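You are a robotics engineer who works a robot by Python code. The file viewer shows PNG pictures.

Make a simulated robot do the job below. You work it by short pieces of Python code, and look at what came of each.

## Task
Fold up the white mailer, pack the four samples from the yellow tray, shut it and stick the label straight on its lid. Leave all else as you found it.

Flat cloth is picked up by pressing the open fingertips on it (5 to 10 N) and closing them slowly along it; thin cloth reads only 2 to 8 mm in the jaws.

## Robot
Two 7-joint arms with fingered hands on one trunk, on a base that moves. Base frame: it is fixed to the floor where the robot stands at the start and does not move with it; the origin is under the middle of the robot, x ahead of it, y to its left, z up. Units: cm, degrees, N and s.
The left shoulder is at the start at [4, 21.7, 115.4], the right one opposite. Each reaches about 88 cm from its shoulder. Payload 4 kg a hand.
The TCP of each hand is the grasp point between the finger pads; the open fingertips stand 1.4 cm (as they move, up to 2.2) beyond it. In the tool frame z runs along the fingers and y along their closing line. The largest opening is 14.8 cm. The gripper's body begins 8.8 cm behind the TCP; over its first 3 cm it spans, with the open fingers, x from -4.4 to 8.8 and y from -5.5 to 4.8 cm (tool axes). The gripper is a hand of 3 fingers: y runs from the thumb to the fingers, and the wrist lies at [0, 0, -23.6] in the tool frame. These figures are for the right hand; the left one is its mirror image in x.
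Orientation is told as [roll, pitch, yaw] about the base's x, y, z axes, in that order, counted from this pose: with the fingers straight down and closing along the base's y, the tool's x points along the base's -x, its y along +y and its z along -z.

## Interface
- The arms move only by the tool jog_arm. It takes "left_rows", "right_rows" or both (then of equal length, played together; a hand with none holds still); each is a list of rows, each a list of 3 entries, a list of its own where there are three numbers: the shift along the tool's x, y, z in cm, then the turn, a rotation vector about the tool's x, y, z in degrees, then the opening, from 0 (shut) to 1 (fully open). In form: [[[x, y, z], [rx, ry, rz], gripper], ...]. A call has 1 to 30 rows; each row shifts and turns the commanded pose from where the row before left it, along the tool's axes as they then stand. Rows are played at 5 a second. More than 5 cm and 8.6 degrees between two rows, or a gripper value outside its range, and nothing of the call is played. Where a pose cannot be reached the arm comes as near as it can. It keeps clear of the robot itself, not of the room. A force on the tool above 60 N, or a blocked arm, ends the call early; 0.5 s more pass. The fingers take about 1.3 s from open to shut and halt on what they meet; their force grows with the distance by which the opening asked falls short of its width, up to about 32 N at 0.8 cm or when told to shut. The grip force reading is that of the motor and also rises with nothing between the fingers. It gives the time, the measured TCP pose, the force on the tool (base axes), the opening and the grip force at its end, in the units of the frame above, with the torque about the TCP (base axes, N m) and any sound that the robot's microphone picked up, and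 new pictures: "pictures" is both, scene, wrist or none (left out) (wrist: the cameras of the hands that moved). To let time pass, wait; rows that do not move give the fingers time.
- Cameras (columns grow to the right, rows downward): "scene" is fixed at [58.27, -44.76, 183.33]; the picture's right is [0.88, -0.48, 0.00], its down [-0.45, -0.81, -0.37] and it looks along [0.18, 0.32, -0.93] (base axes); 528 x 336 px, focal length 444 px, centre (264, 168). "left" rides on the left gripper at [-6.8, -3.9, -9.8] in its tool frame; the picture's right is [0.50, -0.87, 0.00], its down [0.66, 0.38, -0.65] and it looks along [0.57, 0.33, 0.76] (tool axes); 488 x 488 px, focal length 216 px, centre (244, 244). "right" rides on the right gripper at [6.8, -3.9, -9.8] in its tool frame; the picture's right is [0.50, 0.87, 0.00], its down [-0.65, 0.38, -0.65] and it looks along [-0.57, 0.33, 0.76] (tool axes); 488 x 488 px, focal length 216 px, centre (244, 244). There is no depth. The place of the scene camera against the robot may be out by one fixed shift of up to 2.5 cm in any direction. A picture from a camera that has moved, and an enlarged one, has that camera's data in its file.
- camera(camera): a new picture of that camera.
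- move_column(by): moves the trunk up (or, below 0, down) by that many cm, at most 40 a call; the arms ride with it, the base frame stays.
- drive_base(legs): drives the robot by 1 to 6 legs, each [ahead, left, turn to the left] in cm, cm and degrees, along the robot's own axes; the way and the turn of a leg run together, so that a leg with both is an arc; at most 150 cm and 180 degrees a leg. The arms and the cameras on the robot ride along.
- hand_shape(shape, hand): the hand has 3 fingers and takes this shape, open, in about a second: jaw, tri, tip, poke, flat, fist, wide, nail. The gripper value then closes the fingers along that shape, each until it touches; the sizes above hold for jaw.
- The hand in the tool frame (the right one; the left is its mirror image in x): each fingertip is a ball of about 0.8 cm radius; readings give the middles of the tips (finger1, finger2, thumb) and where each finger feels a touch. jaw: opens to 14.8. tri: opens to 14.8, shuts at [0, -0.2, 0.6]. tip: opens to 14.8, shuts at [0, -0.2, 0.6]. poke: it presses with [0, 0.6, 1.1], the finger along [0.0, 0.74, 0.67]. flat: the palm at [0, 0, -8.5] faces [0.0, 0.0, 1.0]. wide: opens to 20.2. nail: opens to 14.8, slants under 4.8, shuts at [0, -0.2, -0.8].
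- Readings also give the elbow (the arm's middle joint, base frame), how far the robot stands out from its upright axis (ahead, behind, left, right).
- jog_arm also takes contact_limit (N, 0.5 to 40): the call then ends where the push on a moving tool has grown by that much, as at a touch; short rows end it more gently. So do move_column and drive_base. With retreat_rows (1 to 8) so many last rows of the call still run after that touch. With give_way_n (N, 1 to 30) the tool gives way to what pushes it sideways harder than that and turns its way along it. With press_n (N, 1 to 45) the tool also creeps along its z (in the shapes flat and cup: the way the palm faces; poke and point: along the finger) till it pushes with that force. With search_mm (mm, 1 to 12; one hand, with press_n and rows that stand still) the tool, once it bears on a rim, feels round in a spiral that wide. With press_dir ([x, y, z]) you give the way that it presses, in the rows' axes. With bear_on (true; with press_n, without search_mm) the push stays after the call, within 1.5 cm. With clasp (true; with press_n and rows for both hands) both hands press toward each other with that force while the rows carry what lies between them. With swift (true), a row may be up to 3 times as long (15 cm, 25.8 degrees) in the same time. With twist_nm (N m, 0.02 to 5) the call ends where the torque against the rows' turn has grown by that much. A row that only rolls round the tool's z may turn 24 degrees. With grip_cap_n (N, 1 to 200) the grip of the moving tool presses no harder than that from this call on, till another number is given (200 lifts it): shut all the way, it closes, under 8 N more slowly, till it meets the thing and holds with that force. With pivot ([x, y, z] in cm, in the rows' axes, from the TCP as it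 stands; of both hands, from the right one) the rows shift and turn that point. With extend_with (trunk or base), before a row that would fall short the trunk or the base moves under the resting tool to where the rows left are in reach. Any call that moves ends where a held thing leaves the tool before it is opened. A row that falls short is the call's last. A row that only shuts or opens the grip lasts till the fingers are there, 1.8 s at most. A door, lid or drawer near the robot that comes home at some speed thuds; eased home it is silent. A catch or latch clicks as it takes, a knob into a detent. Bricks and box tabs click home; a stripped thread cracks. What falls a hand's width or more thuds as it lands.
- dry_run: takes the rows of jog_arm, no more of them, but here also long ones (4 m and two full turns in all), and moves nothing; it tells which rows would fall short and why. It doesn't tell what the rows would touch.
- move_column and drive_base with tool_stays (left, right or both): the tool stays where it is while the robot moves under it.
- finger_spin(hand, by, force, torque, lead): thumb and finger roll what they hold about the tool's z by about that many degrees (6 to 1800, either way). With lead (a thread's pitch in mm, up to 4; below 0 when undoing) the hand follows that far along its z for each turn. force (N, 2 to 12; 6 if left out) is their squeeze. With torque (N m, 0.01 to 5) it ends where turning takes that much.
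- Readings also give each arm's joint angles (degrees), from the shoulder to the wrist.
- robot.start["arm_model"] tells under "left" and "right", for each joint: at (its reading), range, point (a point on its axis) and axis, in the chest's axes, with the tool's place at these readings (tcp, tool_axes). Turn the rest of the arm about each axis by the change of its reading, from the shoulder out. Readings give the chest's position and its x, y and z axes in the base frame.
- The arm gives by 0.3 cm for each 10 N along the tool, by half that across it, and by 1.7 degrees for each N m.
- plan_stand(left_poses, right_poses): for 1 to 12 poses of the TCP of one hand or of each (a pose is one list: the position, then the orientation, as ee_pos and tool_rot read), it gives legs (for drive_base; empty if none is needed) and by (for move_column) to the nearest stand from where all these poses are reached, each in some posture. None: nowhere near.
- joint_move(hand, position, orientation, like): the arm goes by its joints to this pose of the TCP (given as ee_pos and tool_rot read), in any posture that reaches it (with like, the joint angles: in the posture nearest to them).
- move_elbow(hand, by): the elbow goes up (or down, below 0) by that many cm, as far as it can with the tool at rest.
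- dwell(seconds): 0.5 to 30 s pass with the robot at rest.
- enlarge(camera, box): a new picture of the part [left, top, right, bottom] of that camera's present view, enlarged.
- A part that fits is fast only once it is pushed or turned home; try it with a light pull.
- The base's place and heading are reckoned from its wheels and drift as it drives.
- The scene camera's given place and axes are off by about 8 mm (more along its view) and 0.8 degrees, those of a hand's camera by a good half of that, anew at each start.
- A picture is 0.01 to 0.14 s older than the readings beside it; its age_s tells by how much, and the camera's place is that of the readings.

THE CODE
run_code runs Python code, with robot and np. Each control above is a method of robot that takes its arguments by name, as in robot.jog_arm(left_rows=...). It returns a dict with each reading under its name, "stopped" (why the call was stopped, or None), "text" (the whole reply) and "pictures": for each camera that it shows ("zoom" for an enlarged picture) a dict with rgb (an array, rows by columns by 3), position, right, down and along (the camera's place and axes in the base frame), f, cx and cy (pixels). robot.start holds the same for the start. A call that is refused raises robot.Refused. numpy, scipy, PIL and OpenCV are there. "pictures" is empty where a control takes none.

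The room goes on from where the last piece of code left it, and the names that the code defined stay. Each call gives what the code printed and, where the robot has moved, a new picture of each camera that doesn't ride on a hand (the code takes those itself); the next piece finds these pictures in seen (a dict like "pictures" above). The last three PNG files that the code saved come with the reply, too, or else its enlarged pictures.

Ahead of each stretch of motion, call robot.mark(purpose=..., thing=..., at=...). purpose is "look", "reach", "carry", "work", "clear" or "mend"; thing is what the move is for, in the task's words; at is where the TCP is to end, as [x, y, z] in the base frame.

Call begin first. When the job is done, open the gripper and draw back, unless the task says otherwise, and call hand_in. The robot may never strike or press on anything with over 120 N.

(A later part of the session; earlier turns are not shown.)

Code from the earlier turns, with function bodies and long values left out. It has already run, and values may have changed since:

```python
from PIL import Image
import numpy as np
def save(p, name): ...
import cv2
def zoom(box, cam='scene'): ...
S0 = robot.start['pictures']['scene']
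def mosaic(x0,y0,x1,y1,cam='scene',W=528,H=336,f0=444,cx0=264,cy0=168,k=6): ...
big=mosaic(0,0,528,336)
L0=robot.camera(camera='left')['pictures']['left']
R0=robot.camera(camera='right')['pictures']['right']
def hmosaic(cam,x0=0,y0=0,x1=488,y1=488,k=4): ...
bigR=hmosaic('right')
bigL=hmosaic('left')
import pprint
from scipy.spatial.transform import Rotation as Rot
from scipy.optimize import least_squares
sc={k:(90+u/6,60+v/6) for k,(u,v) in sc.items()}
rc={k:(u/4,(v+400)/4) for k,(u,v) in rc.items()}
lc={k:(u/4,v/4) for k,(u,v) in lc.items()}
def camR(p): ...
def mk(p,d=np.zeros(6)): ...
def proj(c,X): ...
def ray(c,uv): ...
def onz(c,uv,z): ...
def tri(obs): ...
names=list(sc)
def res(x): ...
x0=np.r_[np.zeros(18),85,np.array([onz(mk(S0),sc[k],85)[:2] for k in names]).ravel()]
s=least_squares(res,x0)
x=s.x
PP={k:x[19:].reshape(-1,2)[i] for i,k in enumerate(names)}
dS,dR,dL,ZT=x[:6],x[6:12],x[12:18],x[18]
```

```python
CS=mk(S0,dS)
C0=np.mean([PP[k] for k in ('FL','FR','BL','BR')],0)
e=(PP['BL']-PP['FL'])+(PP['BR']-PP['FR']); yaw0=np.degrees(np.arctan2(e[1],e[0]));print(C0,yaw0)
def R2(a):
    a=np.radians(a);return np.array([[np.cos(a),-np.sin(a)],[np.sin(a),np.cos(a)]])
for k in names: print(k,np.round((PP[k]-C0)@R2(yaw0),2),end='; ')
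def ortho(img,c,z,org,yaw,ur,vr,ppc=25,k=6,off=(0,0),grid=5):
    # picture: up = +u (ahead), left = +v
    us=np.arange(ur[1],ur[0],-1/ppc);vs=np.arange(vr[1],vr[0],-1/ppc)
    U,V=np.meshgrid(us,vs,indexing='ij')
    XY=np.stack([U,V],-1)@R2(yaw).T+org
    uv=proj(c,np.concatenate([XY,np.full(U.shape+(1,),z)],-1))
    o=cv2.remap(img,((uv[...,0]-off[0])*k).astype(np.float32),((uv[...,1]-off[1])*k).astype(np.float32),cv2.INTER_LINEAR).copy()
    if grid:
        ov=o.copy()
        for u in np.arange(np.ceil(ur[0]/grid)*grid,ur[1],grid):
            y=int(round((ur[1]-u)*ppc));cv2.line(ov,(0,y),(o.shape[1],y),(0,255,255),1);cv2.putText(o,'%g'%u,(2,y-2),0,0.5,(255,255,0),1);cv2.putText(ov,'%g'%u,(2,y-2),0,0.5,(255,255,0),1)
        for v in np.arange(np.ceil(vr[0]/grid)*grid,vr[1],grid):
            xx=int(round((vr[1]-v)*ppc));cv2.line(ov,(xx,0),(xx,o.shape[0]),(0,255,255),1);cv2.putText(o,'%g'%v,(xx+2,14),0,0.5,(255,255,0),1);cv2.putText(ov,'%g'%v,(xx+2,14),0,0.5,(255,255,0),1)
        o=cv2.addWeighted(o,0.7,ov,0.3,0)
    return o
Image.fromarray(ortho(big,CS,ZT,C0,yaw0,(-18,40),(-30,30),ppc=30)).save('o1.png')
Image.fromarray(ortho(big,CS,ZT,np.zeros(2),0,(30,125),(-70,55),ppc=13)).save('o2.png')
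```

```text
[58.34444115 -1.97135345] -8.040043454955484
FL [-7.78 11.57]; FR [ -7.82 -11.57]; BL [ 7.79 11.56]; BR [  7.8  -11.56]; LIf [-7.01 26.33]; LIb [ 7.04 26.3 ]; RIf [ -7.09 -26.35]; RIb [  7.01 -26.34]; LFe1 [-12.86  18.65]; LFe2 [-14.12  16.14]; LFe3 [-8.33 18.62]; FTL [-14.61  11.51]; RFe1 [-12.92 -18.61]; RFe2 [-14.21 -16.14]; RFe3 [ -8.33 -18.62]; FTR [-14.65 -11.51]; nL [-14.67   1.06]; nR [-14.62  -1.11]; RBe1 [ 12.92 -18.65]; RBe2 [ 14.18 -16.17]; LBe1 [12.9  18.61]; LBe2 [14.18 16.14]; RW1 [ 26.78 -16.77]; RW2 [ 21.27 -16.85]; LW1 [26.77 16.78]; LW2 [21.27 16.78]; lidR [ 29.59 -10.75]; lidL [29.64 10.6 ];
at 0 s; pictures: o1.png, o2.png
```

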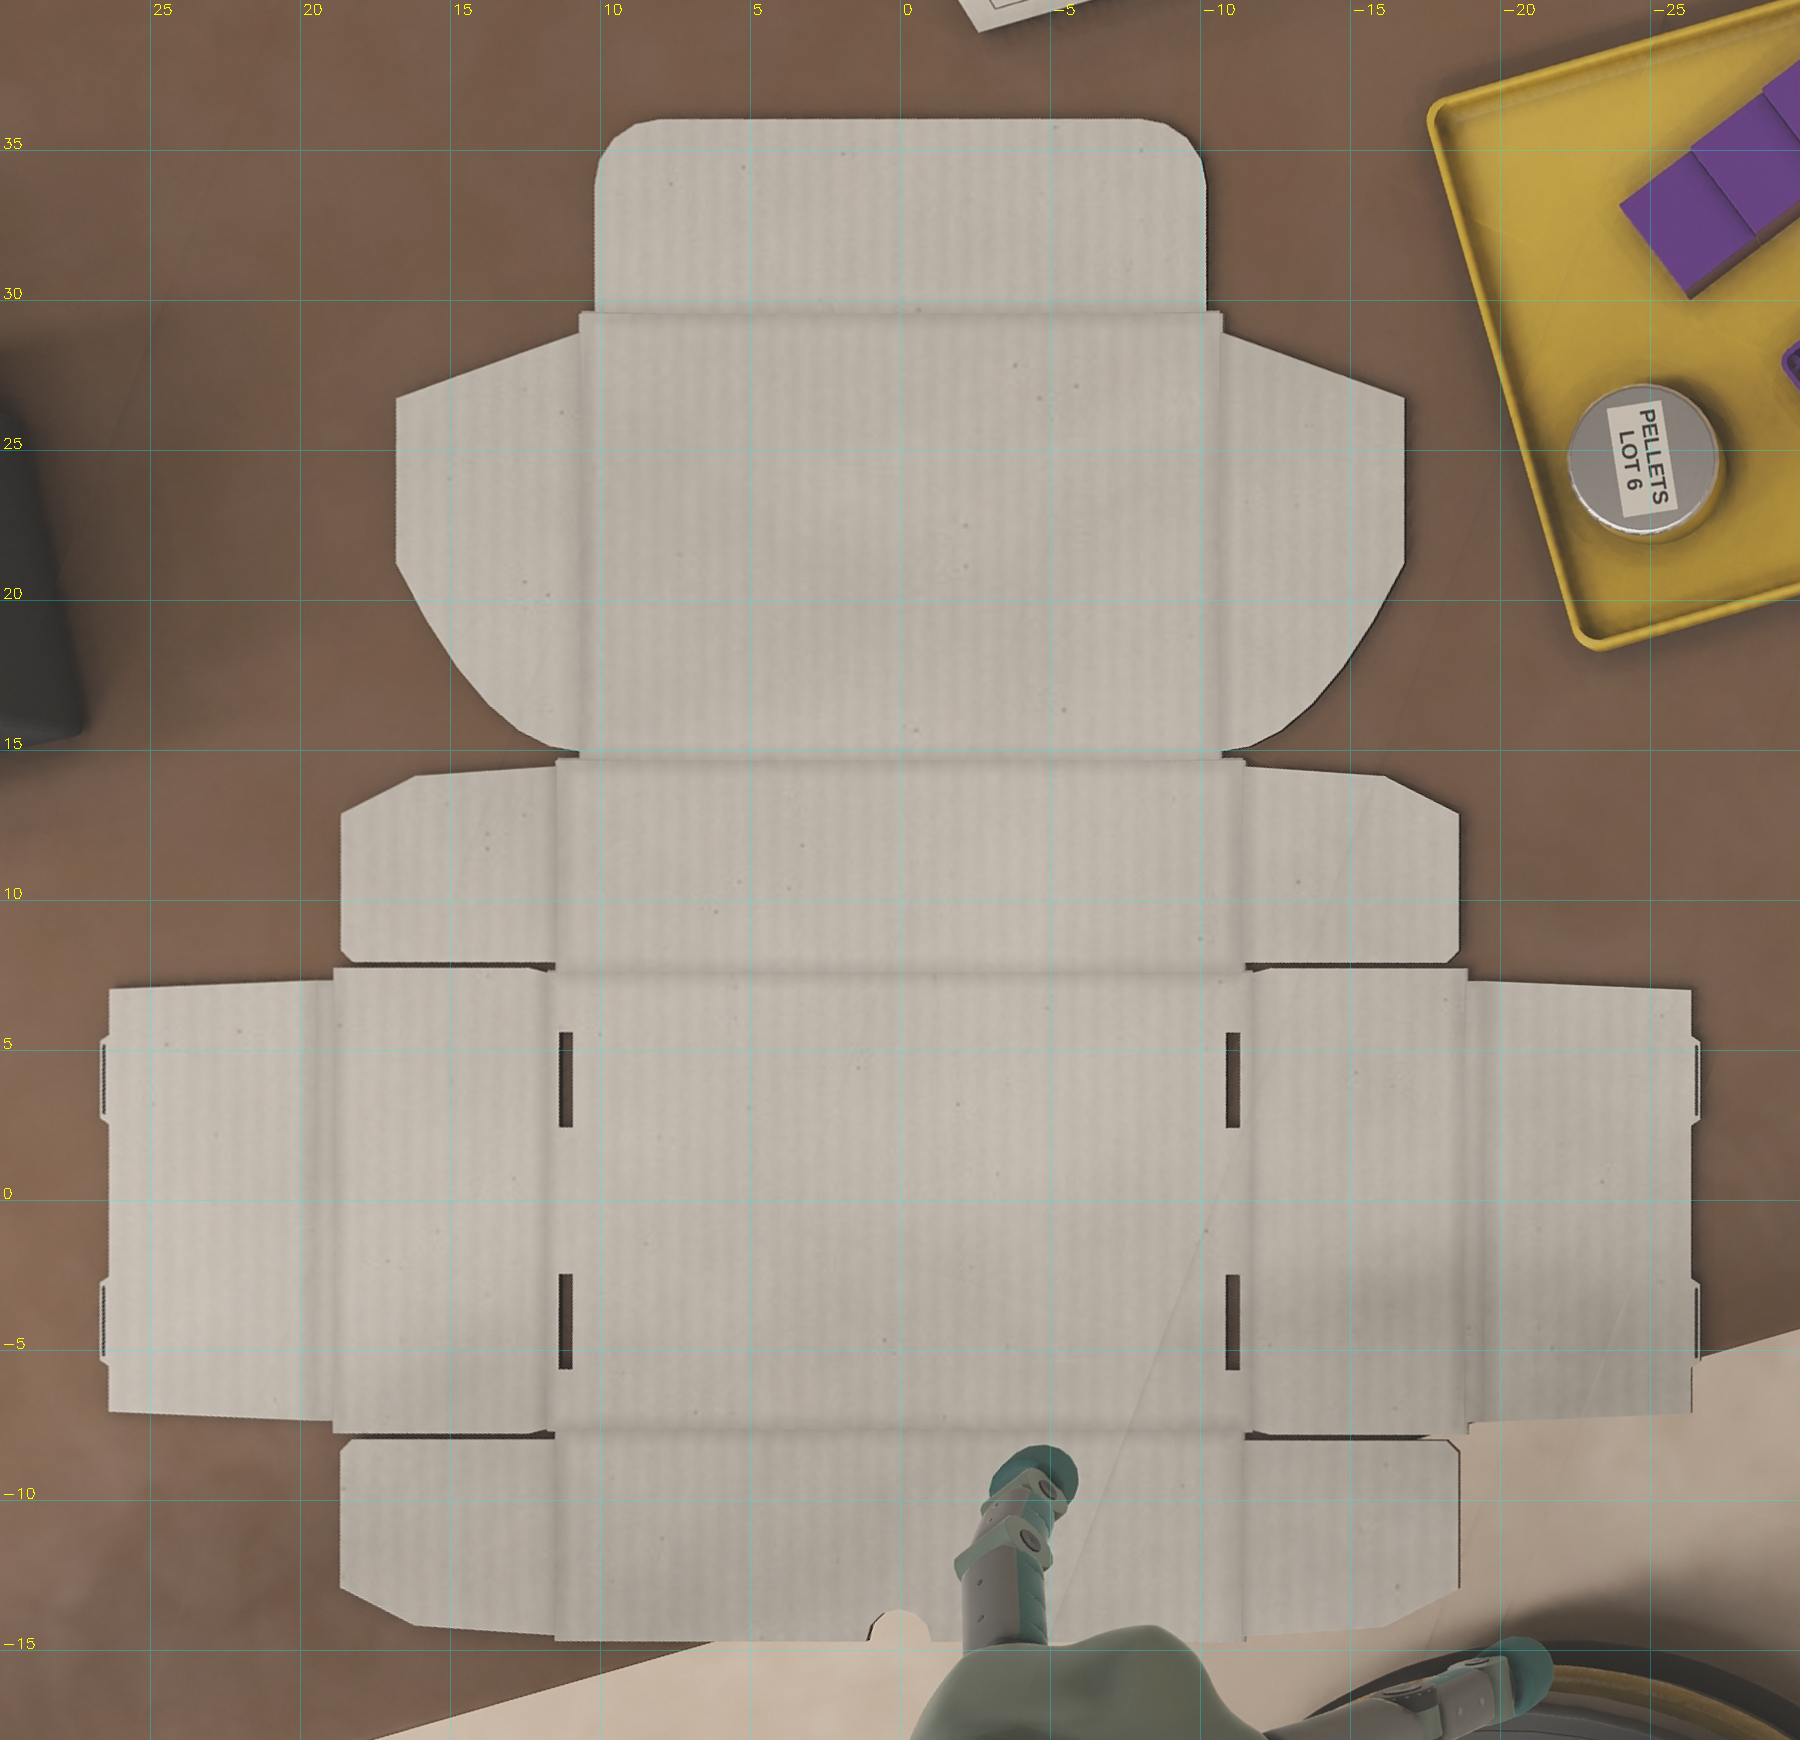

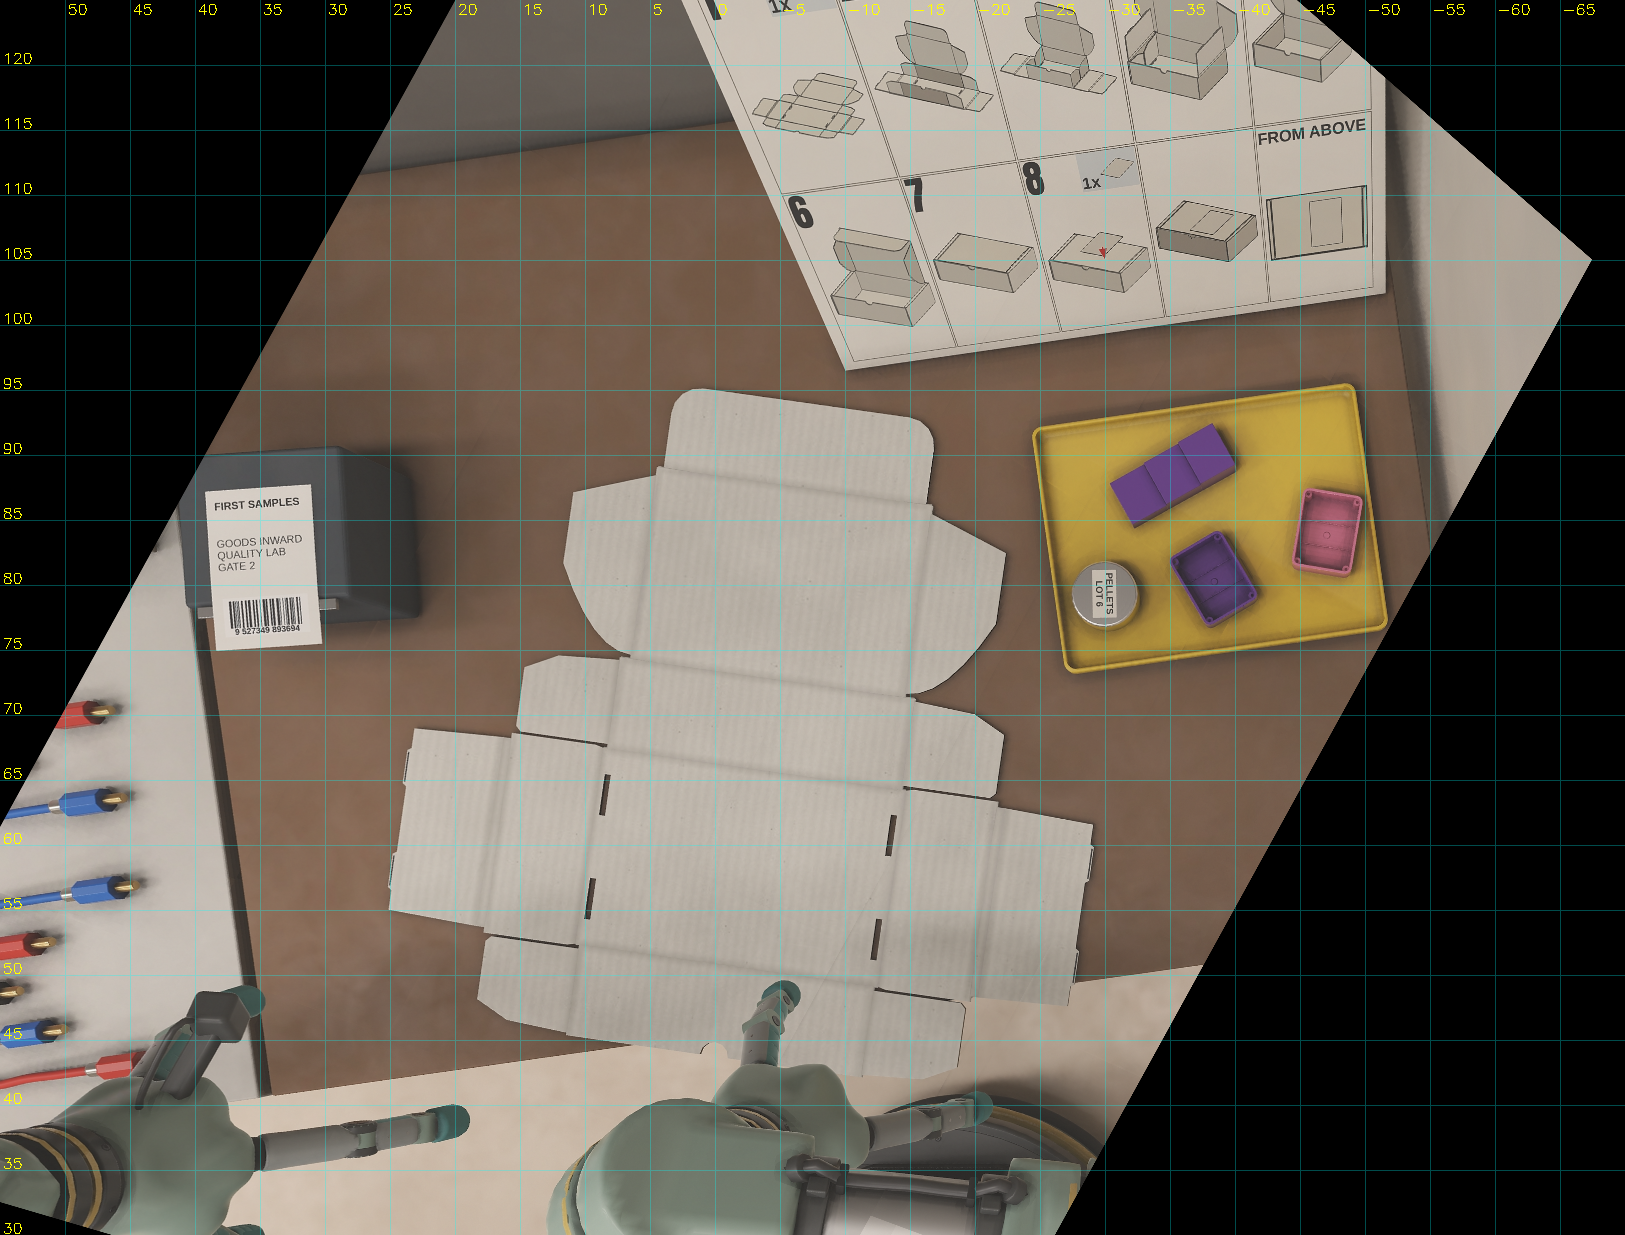

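```python
CR0=mk(R0,dR);CL0=mk(L0,dL)
print('leg',onz(CR0,(1285/4,605/4),0),onz(CR0,(139.5,65),0))
# label corners: scene (label.png /6) and right cam
lab_s={'nl':(1044,143),'nr':(1133,269),'fr':(1372,146),'fl':(1281,25)}
lab_r={'nl':(1403,1131),'nr':(1305,1111),'fr':(1188,1171),'fl':(1283,1185)}
for k in lab_s: print(k,tri([(CS,np.array(lab_s[k])/6),(CR0,(lab_r[k][0]/4,(lab_r[k][1]+400)/4))]))
Image.fromarray(bigR[:700]).save('r.png')
Image.fromarray(bigL[300:1952]).resize((1464,1239)).save('l.png')
Image.fromarray(big[0:336*6,0:170*6]).save('hands.png')
```

```text
leg [46.08007433 31.06869069  0.        ] [ 57.7459317  -54.42124831   0.        ]
nl (array([73.70929572, 32.2092563 , 93.54498648]), [0.03386010302536212, 0.03386010302534347])
nr (array([74.22448028, 24.75291723, 93.52254589]), [0.013252283104626632, 0.013252283104620146])
fr (array([85.43676579, 25.33996731, 93.7661065 ]), [0.05656990673272346, 0.05656990673273834])
fl (array([84.9683362 , 33.03423885, 93.61159468]), [0.04084223883172908, 0.04084223883174961])
at 0 s; pictures: r.png, l.png
```

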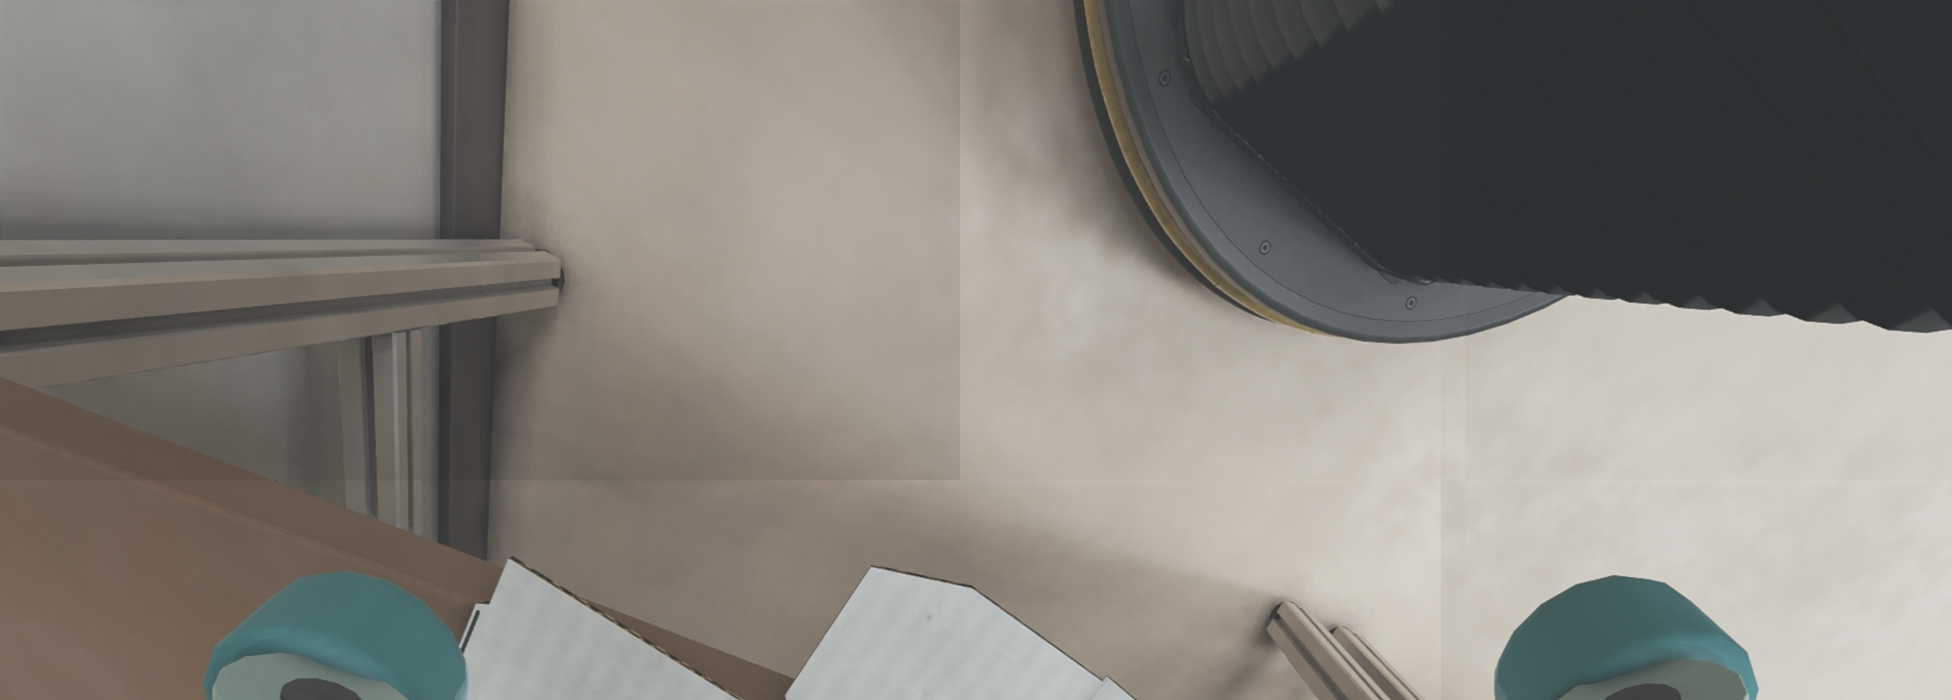

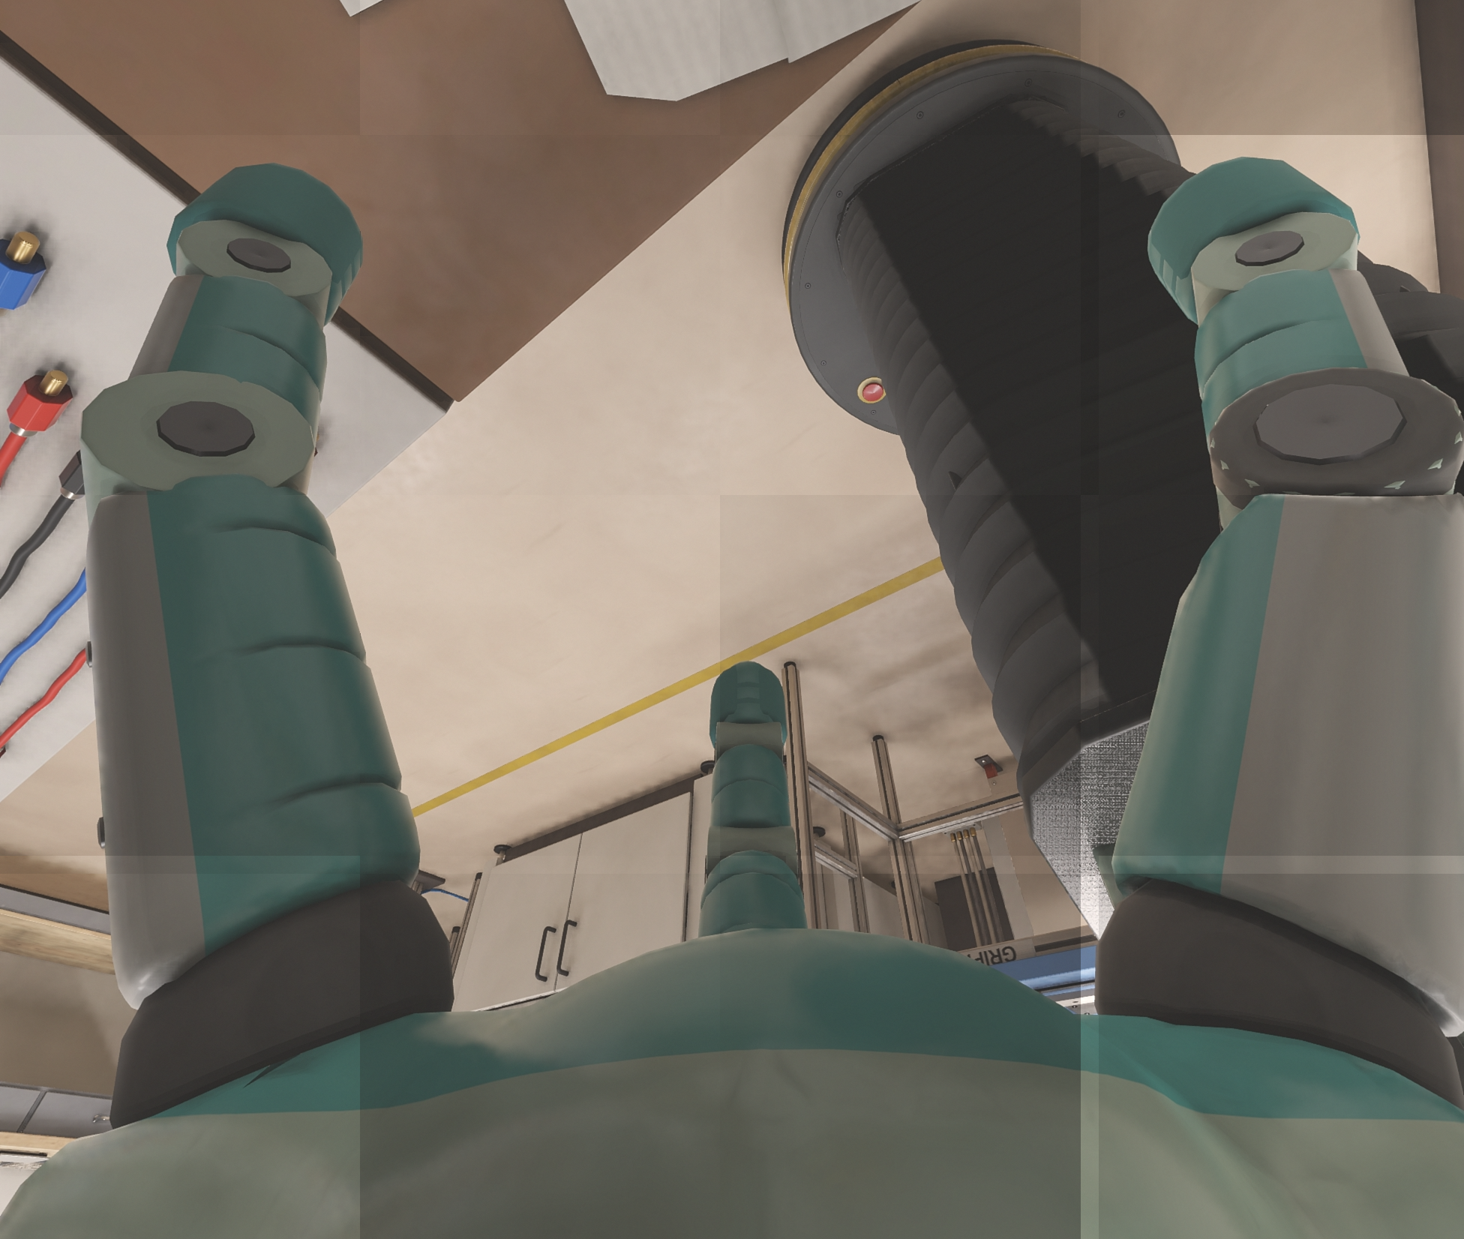

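```python
print('skirting',[onz(CR0,(u/4,v/4),0).round(1) for u,v in [(509,5),(487,555)]])
RZ0=np.diag([-1.,1,-1])
def Rm(rpy): return Rot.from_euler('xyz',rpy,degrees=True).as_matrix()@RZ0
def rpy(R): return Rot.from_matrix(R@RZ0).as_euler('xyz',degrees=True)
def rv(v): return Rot.from_rotvec(np.radians(np.asarray(v,float))).as_matrix()
AM=robot.start['arm_model']
def fk(h,q):
    m=AM[h];R=np.eye(3);t=np.zeros(3);pts=[];axs=[]
    for i in range(7):
        a=np.array(m['axis'][i]);a=a/np.linalg.norm(a);p=np.array(m['point'][i])
        pts.append(R@p+t);axs.append(R@a)
        Ri=rv(a*(q[i]-m['at'][i]));t=t+R@(p-Ri@p);R=R@Ri
    return R@np.array(m['tcp'])+t,R@np.array(m['tool_axes']).T,np.array(pts),np.array(axs)
def ik(h,p,R,q0,chest,n=60):
    q=np.array(q0,float);rg=np.array(AM[h]['range']);p=np.array(p)-chest
    for it in range(n):
        pp,RR,pts,axs=fk(h,q)
        e=np.r_[p-pp,20*Rot.from_matrix(R@RR.T).as_rotvec()]
        if np.linalg.norm(e)<0.02:break
        J=np.vstack([np.cross(axs,pp-pts).T,20*axs.T])
        dq=np.degrees(J.T@np.linalg.solve(J@J.T+4*np.eye(6),e));dq*=min(1,15/np.abs(dq).max())
        q=np.clip(q+dq,rg[:,0]+2,rg[:,1]-2)
    return q,np.linalg.norm(e),pts+chest
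# finger joints from the right camera (tool frame)
Rt=Rm(robot.start['right_tool_rot']);pt=np.array(robot.start['right_ee_pos'])
def totool(c,pt,Rt): return dict(c,pos=Rt.T@(c['pos']-pt),R=Rt.T@c['R'])
CT={'right':totool(CR0,pt,Rt),'left':totool(CL0,np.array(robot.start['left_ee_pos']),Rm(robot.start['left_tool_rot']))}
print(CT['right']['pos'],CT['left']['pos'])
def onplane(c,uv,n,d):
    r=ray(c,uv);n=np.array(n,float);return c['pos']+r*(d-n@c['pos'])/(n@r)
for nm,uv in [('dip',(322,301)),('pip',(263,550))]:
    print(nm,onplane(CT['right'],(uv[0]/4,(uv[1]+400)/4),[1,0,0],0.9).round(2))
for nm,uv in [('tipend',(345,172)),('tipL',(205,275)),('tipR',(467,275)),('base',(380,1250)),('proxL',(90,660)),('proxR',(375,650))]:
    print(nm,onplane(CT['right'],(uv[0]/4,(uv[1]+400)/4),[1,0,0],0.0).round(2))
ST=dict(robot.start)
ch=np.array([18.5,4,127.4])
for h,p,o in [('right',(42,-6,86),(0,0,22)),('right',(54,-30,87),(0,0,-8)),('right',(80,-22,87),(0,0,-8)),('right',(82,-46,88),(0,0,0)),('left',(62,25,87),(0,0,-8)),('left',(60,4,87),(-20,0,-8)),('left',(84,12,87),(0,0,-8))]:
    q,e,pts=ik(h,p,Rm(o),ST[h+'_joint angles'],ch);print(h,p,q.round(),round(e,2),pts[3].round())
print(robot.dry_run(right_rows=[[[0,0,5],[0,0,-22],0.4]])['text'])
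```

```text
skirting [array([ 42.5, -62. ,   0. ]), array([ 89.7, -55.4,   0. ])]
[ 6.73916228 -4.0729103  -9.75699154] [-6.91193242 -3.6764236  -9.78961784]
dip [ 0.9  -7.63 -2.05]
pip [ 0.9  -6.49 -4.99]
tipend [ 0.   -9.29  1.78]
tipL [ 0.   -9.03 -1.25]
tipR [ 0.   -7.43  0.81]
base [ 0.   -3.93 -8.55]
proxL [ 0.   -7.15 -5.63]
proxR [ 0.   -5.74 -4.84]
right (42, -6, 86) [  64.   27. -109.  139. -162.  107.  150.] 0.02 [ 52. -32. 112.]
right (54, -30, 87) [  56.   67.  -82.  120. -140.   91.  126.] 0.0 [ 36. -50. 118.]
right (80, -22, 87) [  70.   26.  -82.   52. -132.   94.   95.] 0.02 [ 54. -31. 117.]
right (82, -46, 88) [  74.   27.  -91.    6. -108.   85.   44.] 2.66 [ 53. -35. 119.]
left (62, 25, 87) [  70.   43.  -94.  107. -137.   93.  -59.] 0.0 [ 49.  49. 118.]
left (60, 4, 87) [  60.   25.  -84.  103. -134.   84.  -47.] 0.01 [ 52.  38. 111.]
left (84, 12, 87) [  74.   -7.  -90.   11. -121.   88. -105.] 0.75 [ 57.  18. 118.]
every row is in reach
right fingertips at the last pose, as now bent (base frame): [[34.2, -14.3, 96.2], [47.4, -9.0, 96.2], [45.4, -23.1, 96.2]]
at 0 s; pictures: scene
```

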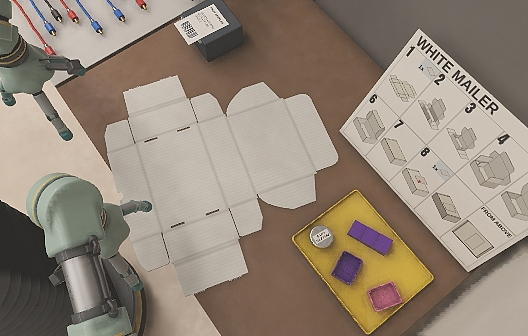

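```python
def show(r,keys=None):
    global ST
    ST.update({k:v for k,v in r.items() if k not in('pictures','text')})
    skip=('trunk travel','chest axes','stands out','joint angles') if keys is None else keys
    print('\n'.join(l for l in r['text'].split('\n') if not any(s in l for s in skip)))
robot.mark(purpose='reach',thing='white mailer',at=[62.6,19.3,107.2])
r=robot.drive_base(legs=[[20,4,0]]);show(r,())
if not r['stopped']:
    r=robot.move_column(by=12,tool_stays='both');show(r,())
```

```text
t: 2.7
left_ee_pos: [62.32, 19.37, 107.07]
left_tool_rot: [0.0, 0.1, 0.1]
left_ft_force: [-0.6, -0.3, 0.6]
left_torque: [0.02, -0.04, 0.0]
left_finger_gap: 14.76
left_grasp_force: 0.1
left_shape: jaw
left_fingertips: [[-7.05, 4.08, 0.58], [7.09, 4.05, 0.62], [-0.01, -8.13, 0.56]]
left_joint angles: [106.4, 36.9, -82.2, 112.2, -115.4, 125.9, -56.4]
left_elbow: [53.46, 45.07, 124.6]
right_ee_pos: [62.29, -11.34, 101.72]
right_tool_rot: [0.0, 0.1, 0.2]
right_ft_force: [-0.5, -0.2, 0.3]
right_torque: [0.0, 0.01, 0.02]
right_finger_gap: 14.78
right_grasp_force: 0.1
right_shape: jaw
right_fingertips: [[7.04, 4.07, 0.65], [-7.03, 4.07, 0.6], [-0.04, -8.21, 0.61]]
right_joint angles: [94.9, 37.5, -76.5, 116.3, -125.6, 129.2, 123.9]
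right_elbow: [54.45, -37.31, 119.09]
trunk travel left (down, up): [-32.5, 18.1]
robot x, y, heading: [19.68, 3.81, 0.3]
stands out: [52.0, 27.6, 47.8, 48.5]
chest position: [20.36, 4.1, 115.27]
chest axes: [[1.0, 0.0021, -0.0041], [-0.0021, 1.0, 0.0001], [0.0041, 0.0, 1.0]]
t: 5.0
left_ee_pos: [62.27, 19.42, 106.99]
left_tool_rot: [0.0, 0.2, 0.1]
left_ft_force: [-0.4, -0.3, 0.0]
left_torque: [-0.01, -0.02, 0.01]
left_finger_gap: 14.76
left_grasp_force: 0.0
left_shape: jaw
left_fingertips: [[-7.05, 4.08, 0.58], [7.09, 4.05, 0.62], [-0.01, -8.13, 0.56]]
left_joint angles: [91.9, 38.6, -85.6, 118.7, -124.5, 115.5, -48.1]
left_elbow: [54.21, 46.19, 128.54]
right_ee_pos: [62.3, -11.31, 101.6]
right_tool_rot: [0.0, 0.1, 0.1]
right_ft_force: [0.5, -1.2, -0.6]
right_torque: [0.02, -0.04, 0.0]
right_finger_gap: 14.78
right_grasp_force: 0.1
right_shape: jaw
right_fingertips: [[7.04, 4.07, 0.65], [-7.03, 4.07, 0.6], [-0.04, -8.21, 0.61]]
right_joint angles: [80.5, 38.6, -81.0, 119.2, -135.2, 118.5, 129.6]
right_elbow: [54.05, -38.15, 122.61]
trunk travel left (down, up): [-44.5, 6.1]
robot x, y, heading: [19.68, 3.81, 0.3]
stands out: [52.0, 27.6, 48.6, 48.9]
chest position: [20.44, 4.01, 127.21]
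chest axes: [[1.0, 0.0021, -0.0045], [-0.0021, 1.0, 0.0], [0.0045, 0.0, 1.0]]
at 5 s; pictures: scene
```

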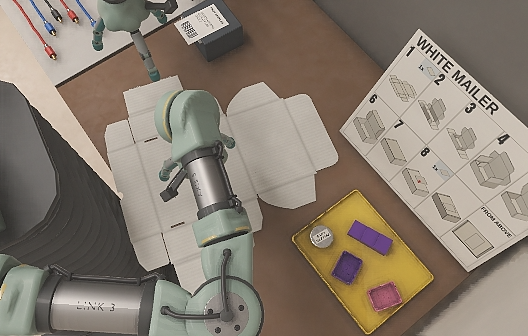

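```python
L1=robot.camera(camera='left')['pictures']['left'];R1=robot.camera(camera='right')['pictures']['right']
bigR1=hmosaic('right'); bigL1=hmosaic('left')
def overlay(img,c,k,pts,col=(255,0,0)):
    o=img.copy()
    for n,X in pts.items():
        if (np.array(X)-c['pos'])@c['R'][:,2]<=0: continue
        u,v=proj(c,X)*k
        if -50<u<o.shape[1]+50 and -50<v<o.shape[0]+50:
            cv2.circle(o,(int(round(u)),int(round(v))),3,col,-1);cv2.putText(o,n,(int(u)+6,int(v)-6),0,0.6,col,1)
    return o
P3={k:[*PP[k],ZT] for k in PP}
Image.fromarray(overlay(bigR1,mk(R1,dR),4,P3)[:1600]).save('r.png')
Image.fromarray(overlay(bigL1,mk(L1,dL),4,P3)[:1600]).save('l.png')
```

```text
at 5 s; pictures: r.png, l.png
```

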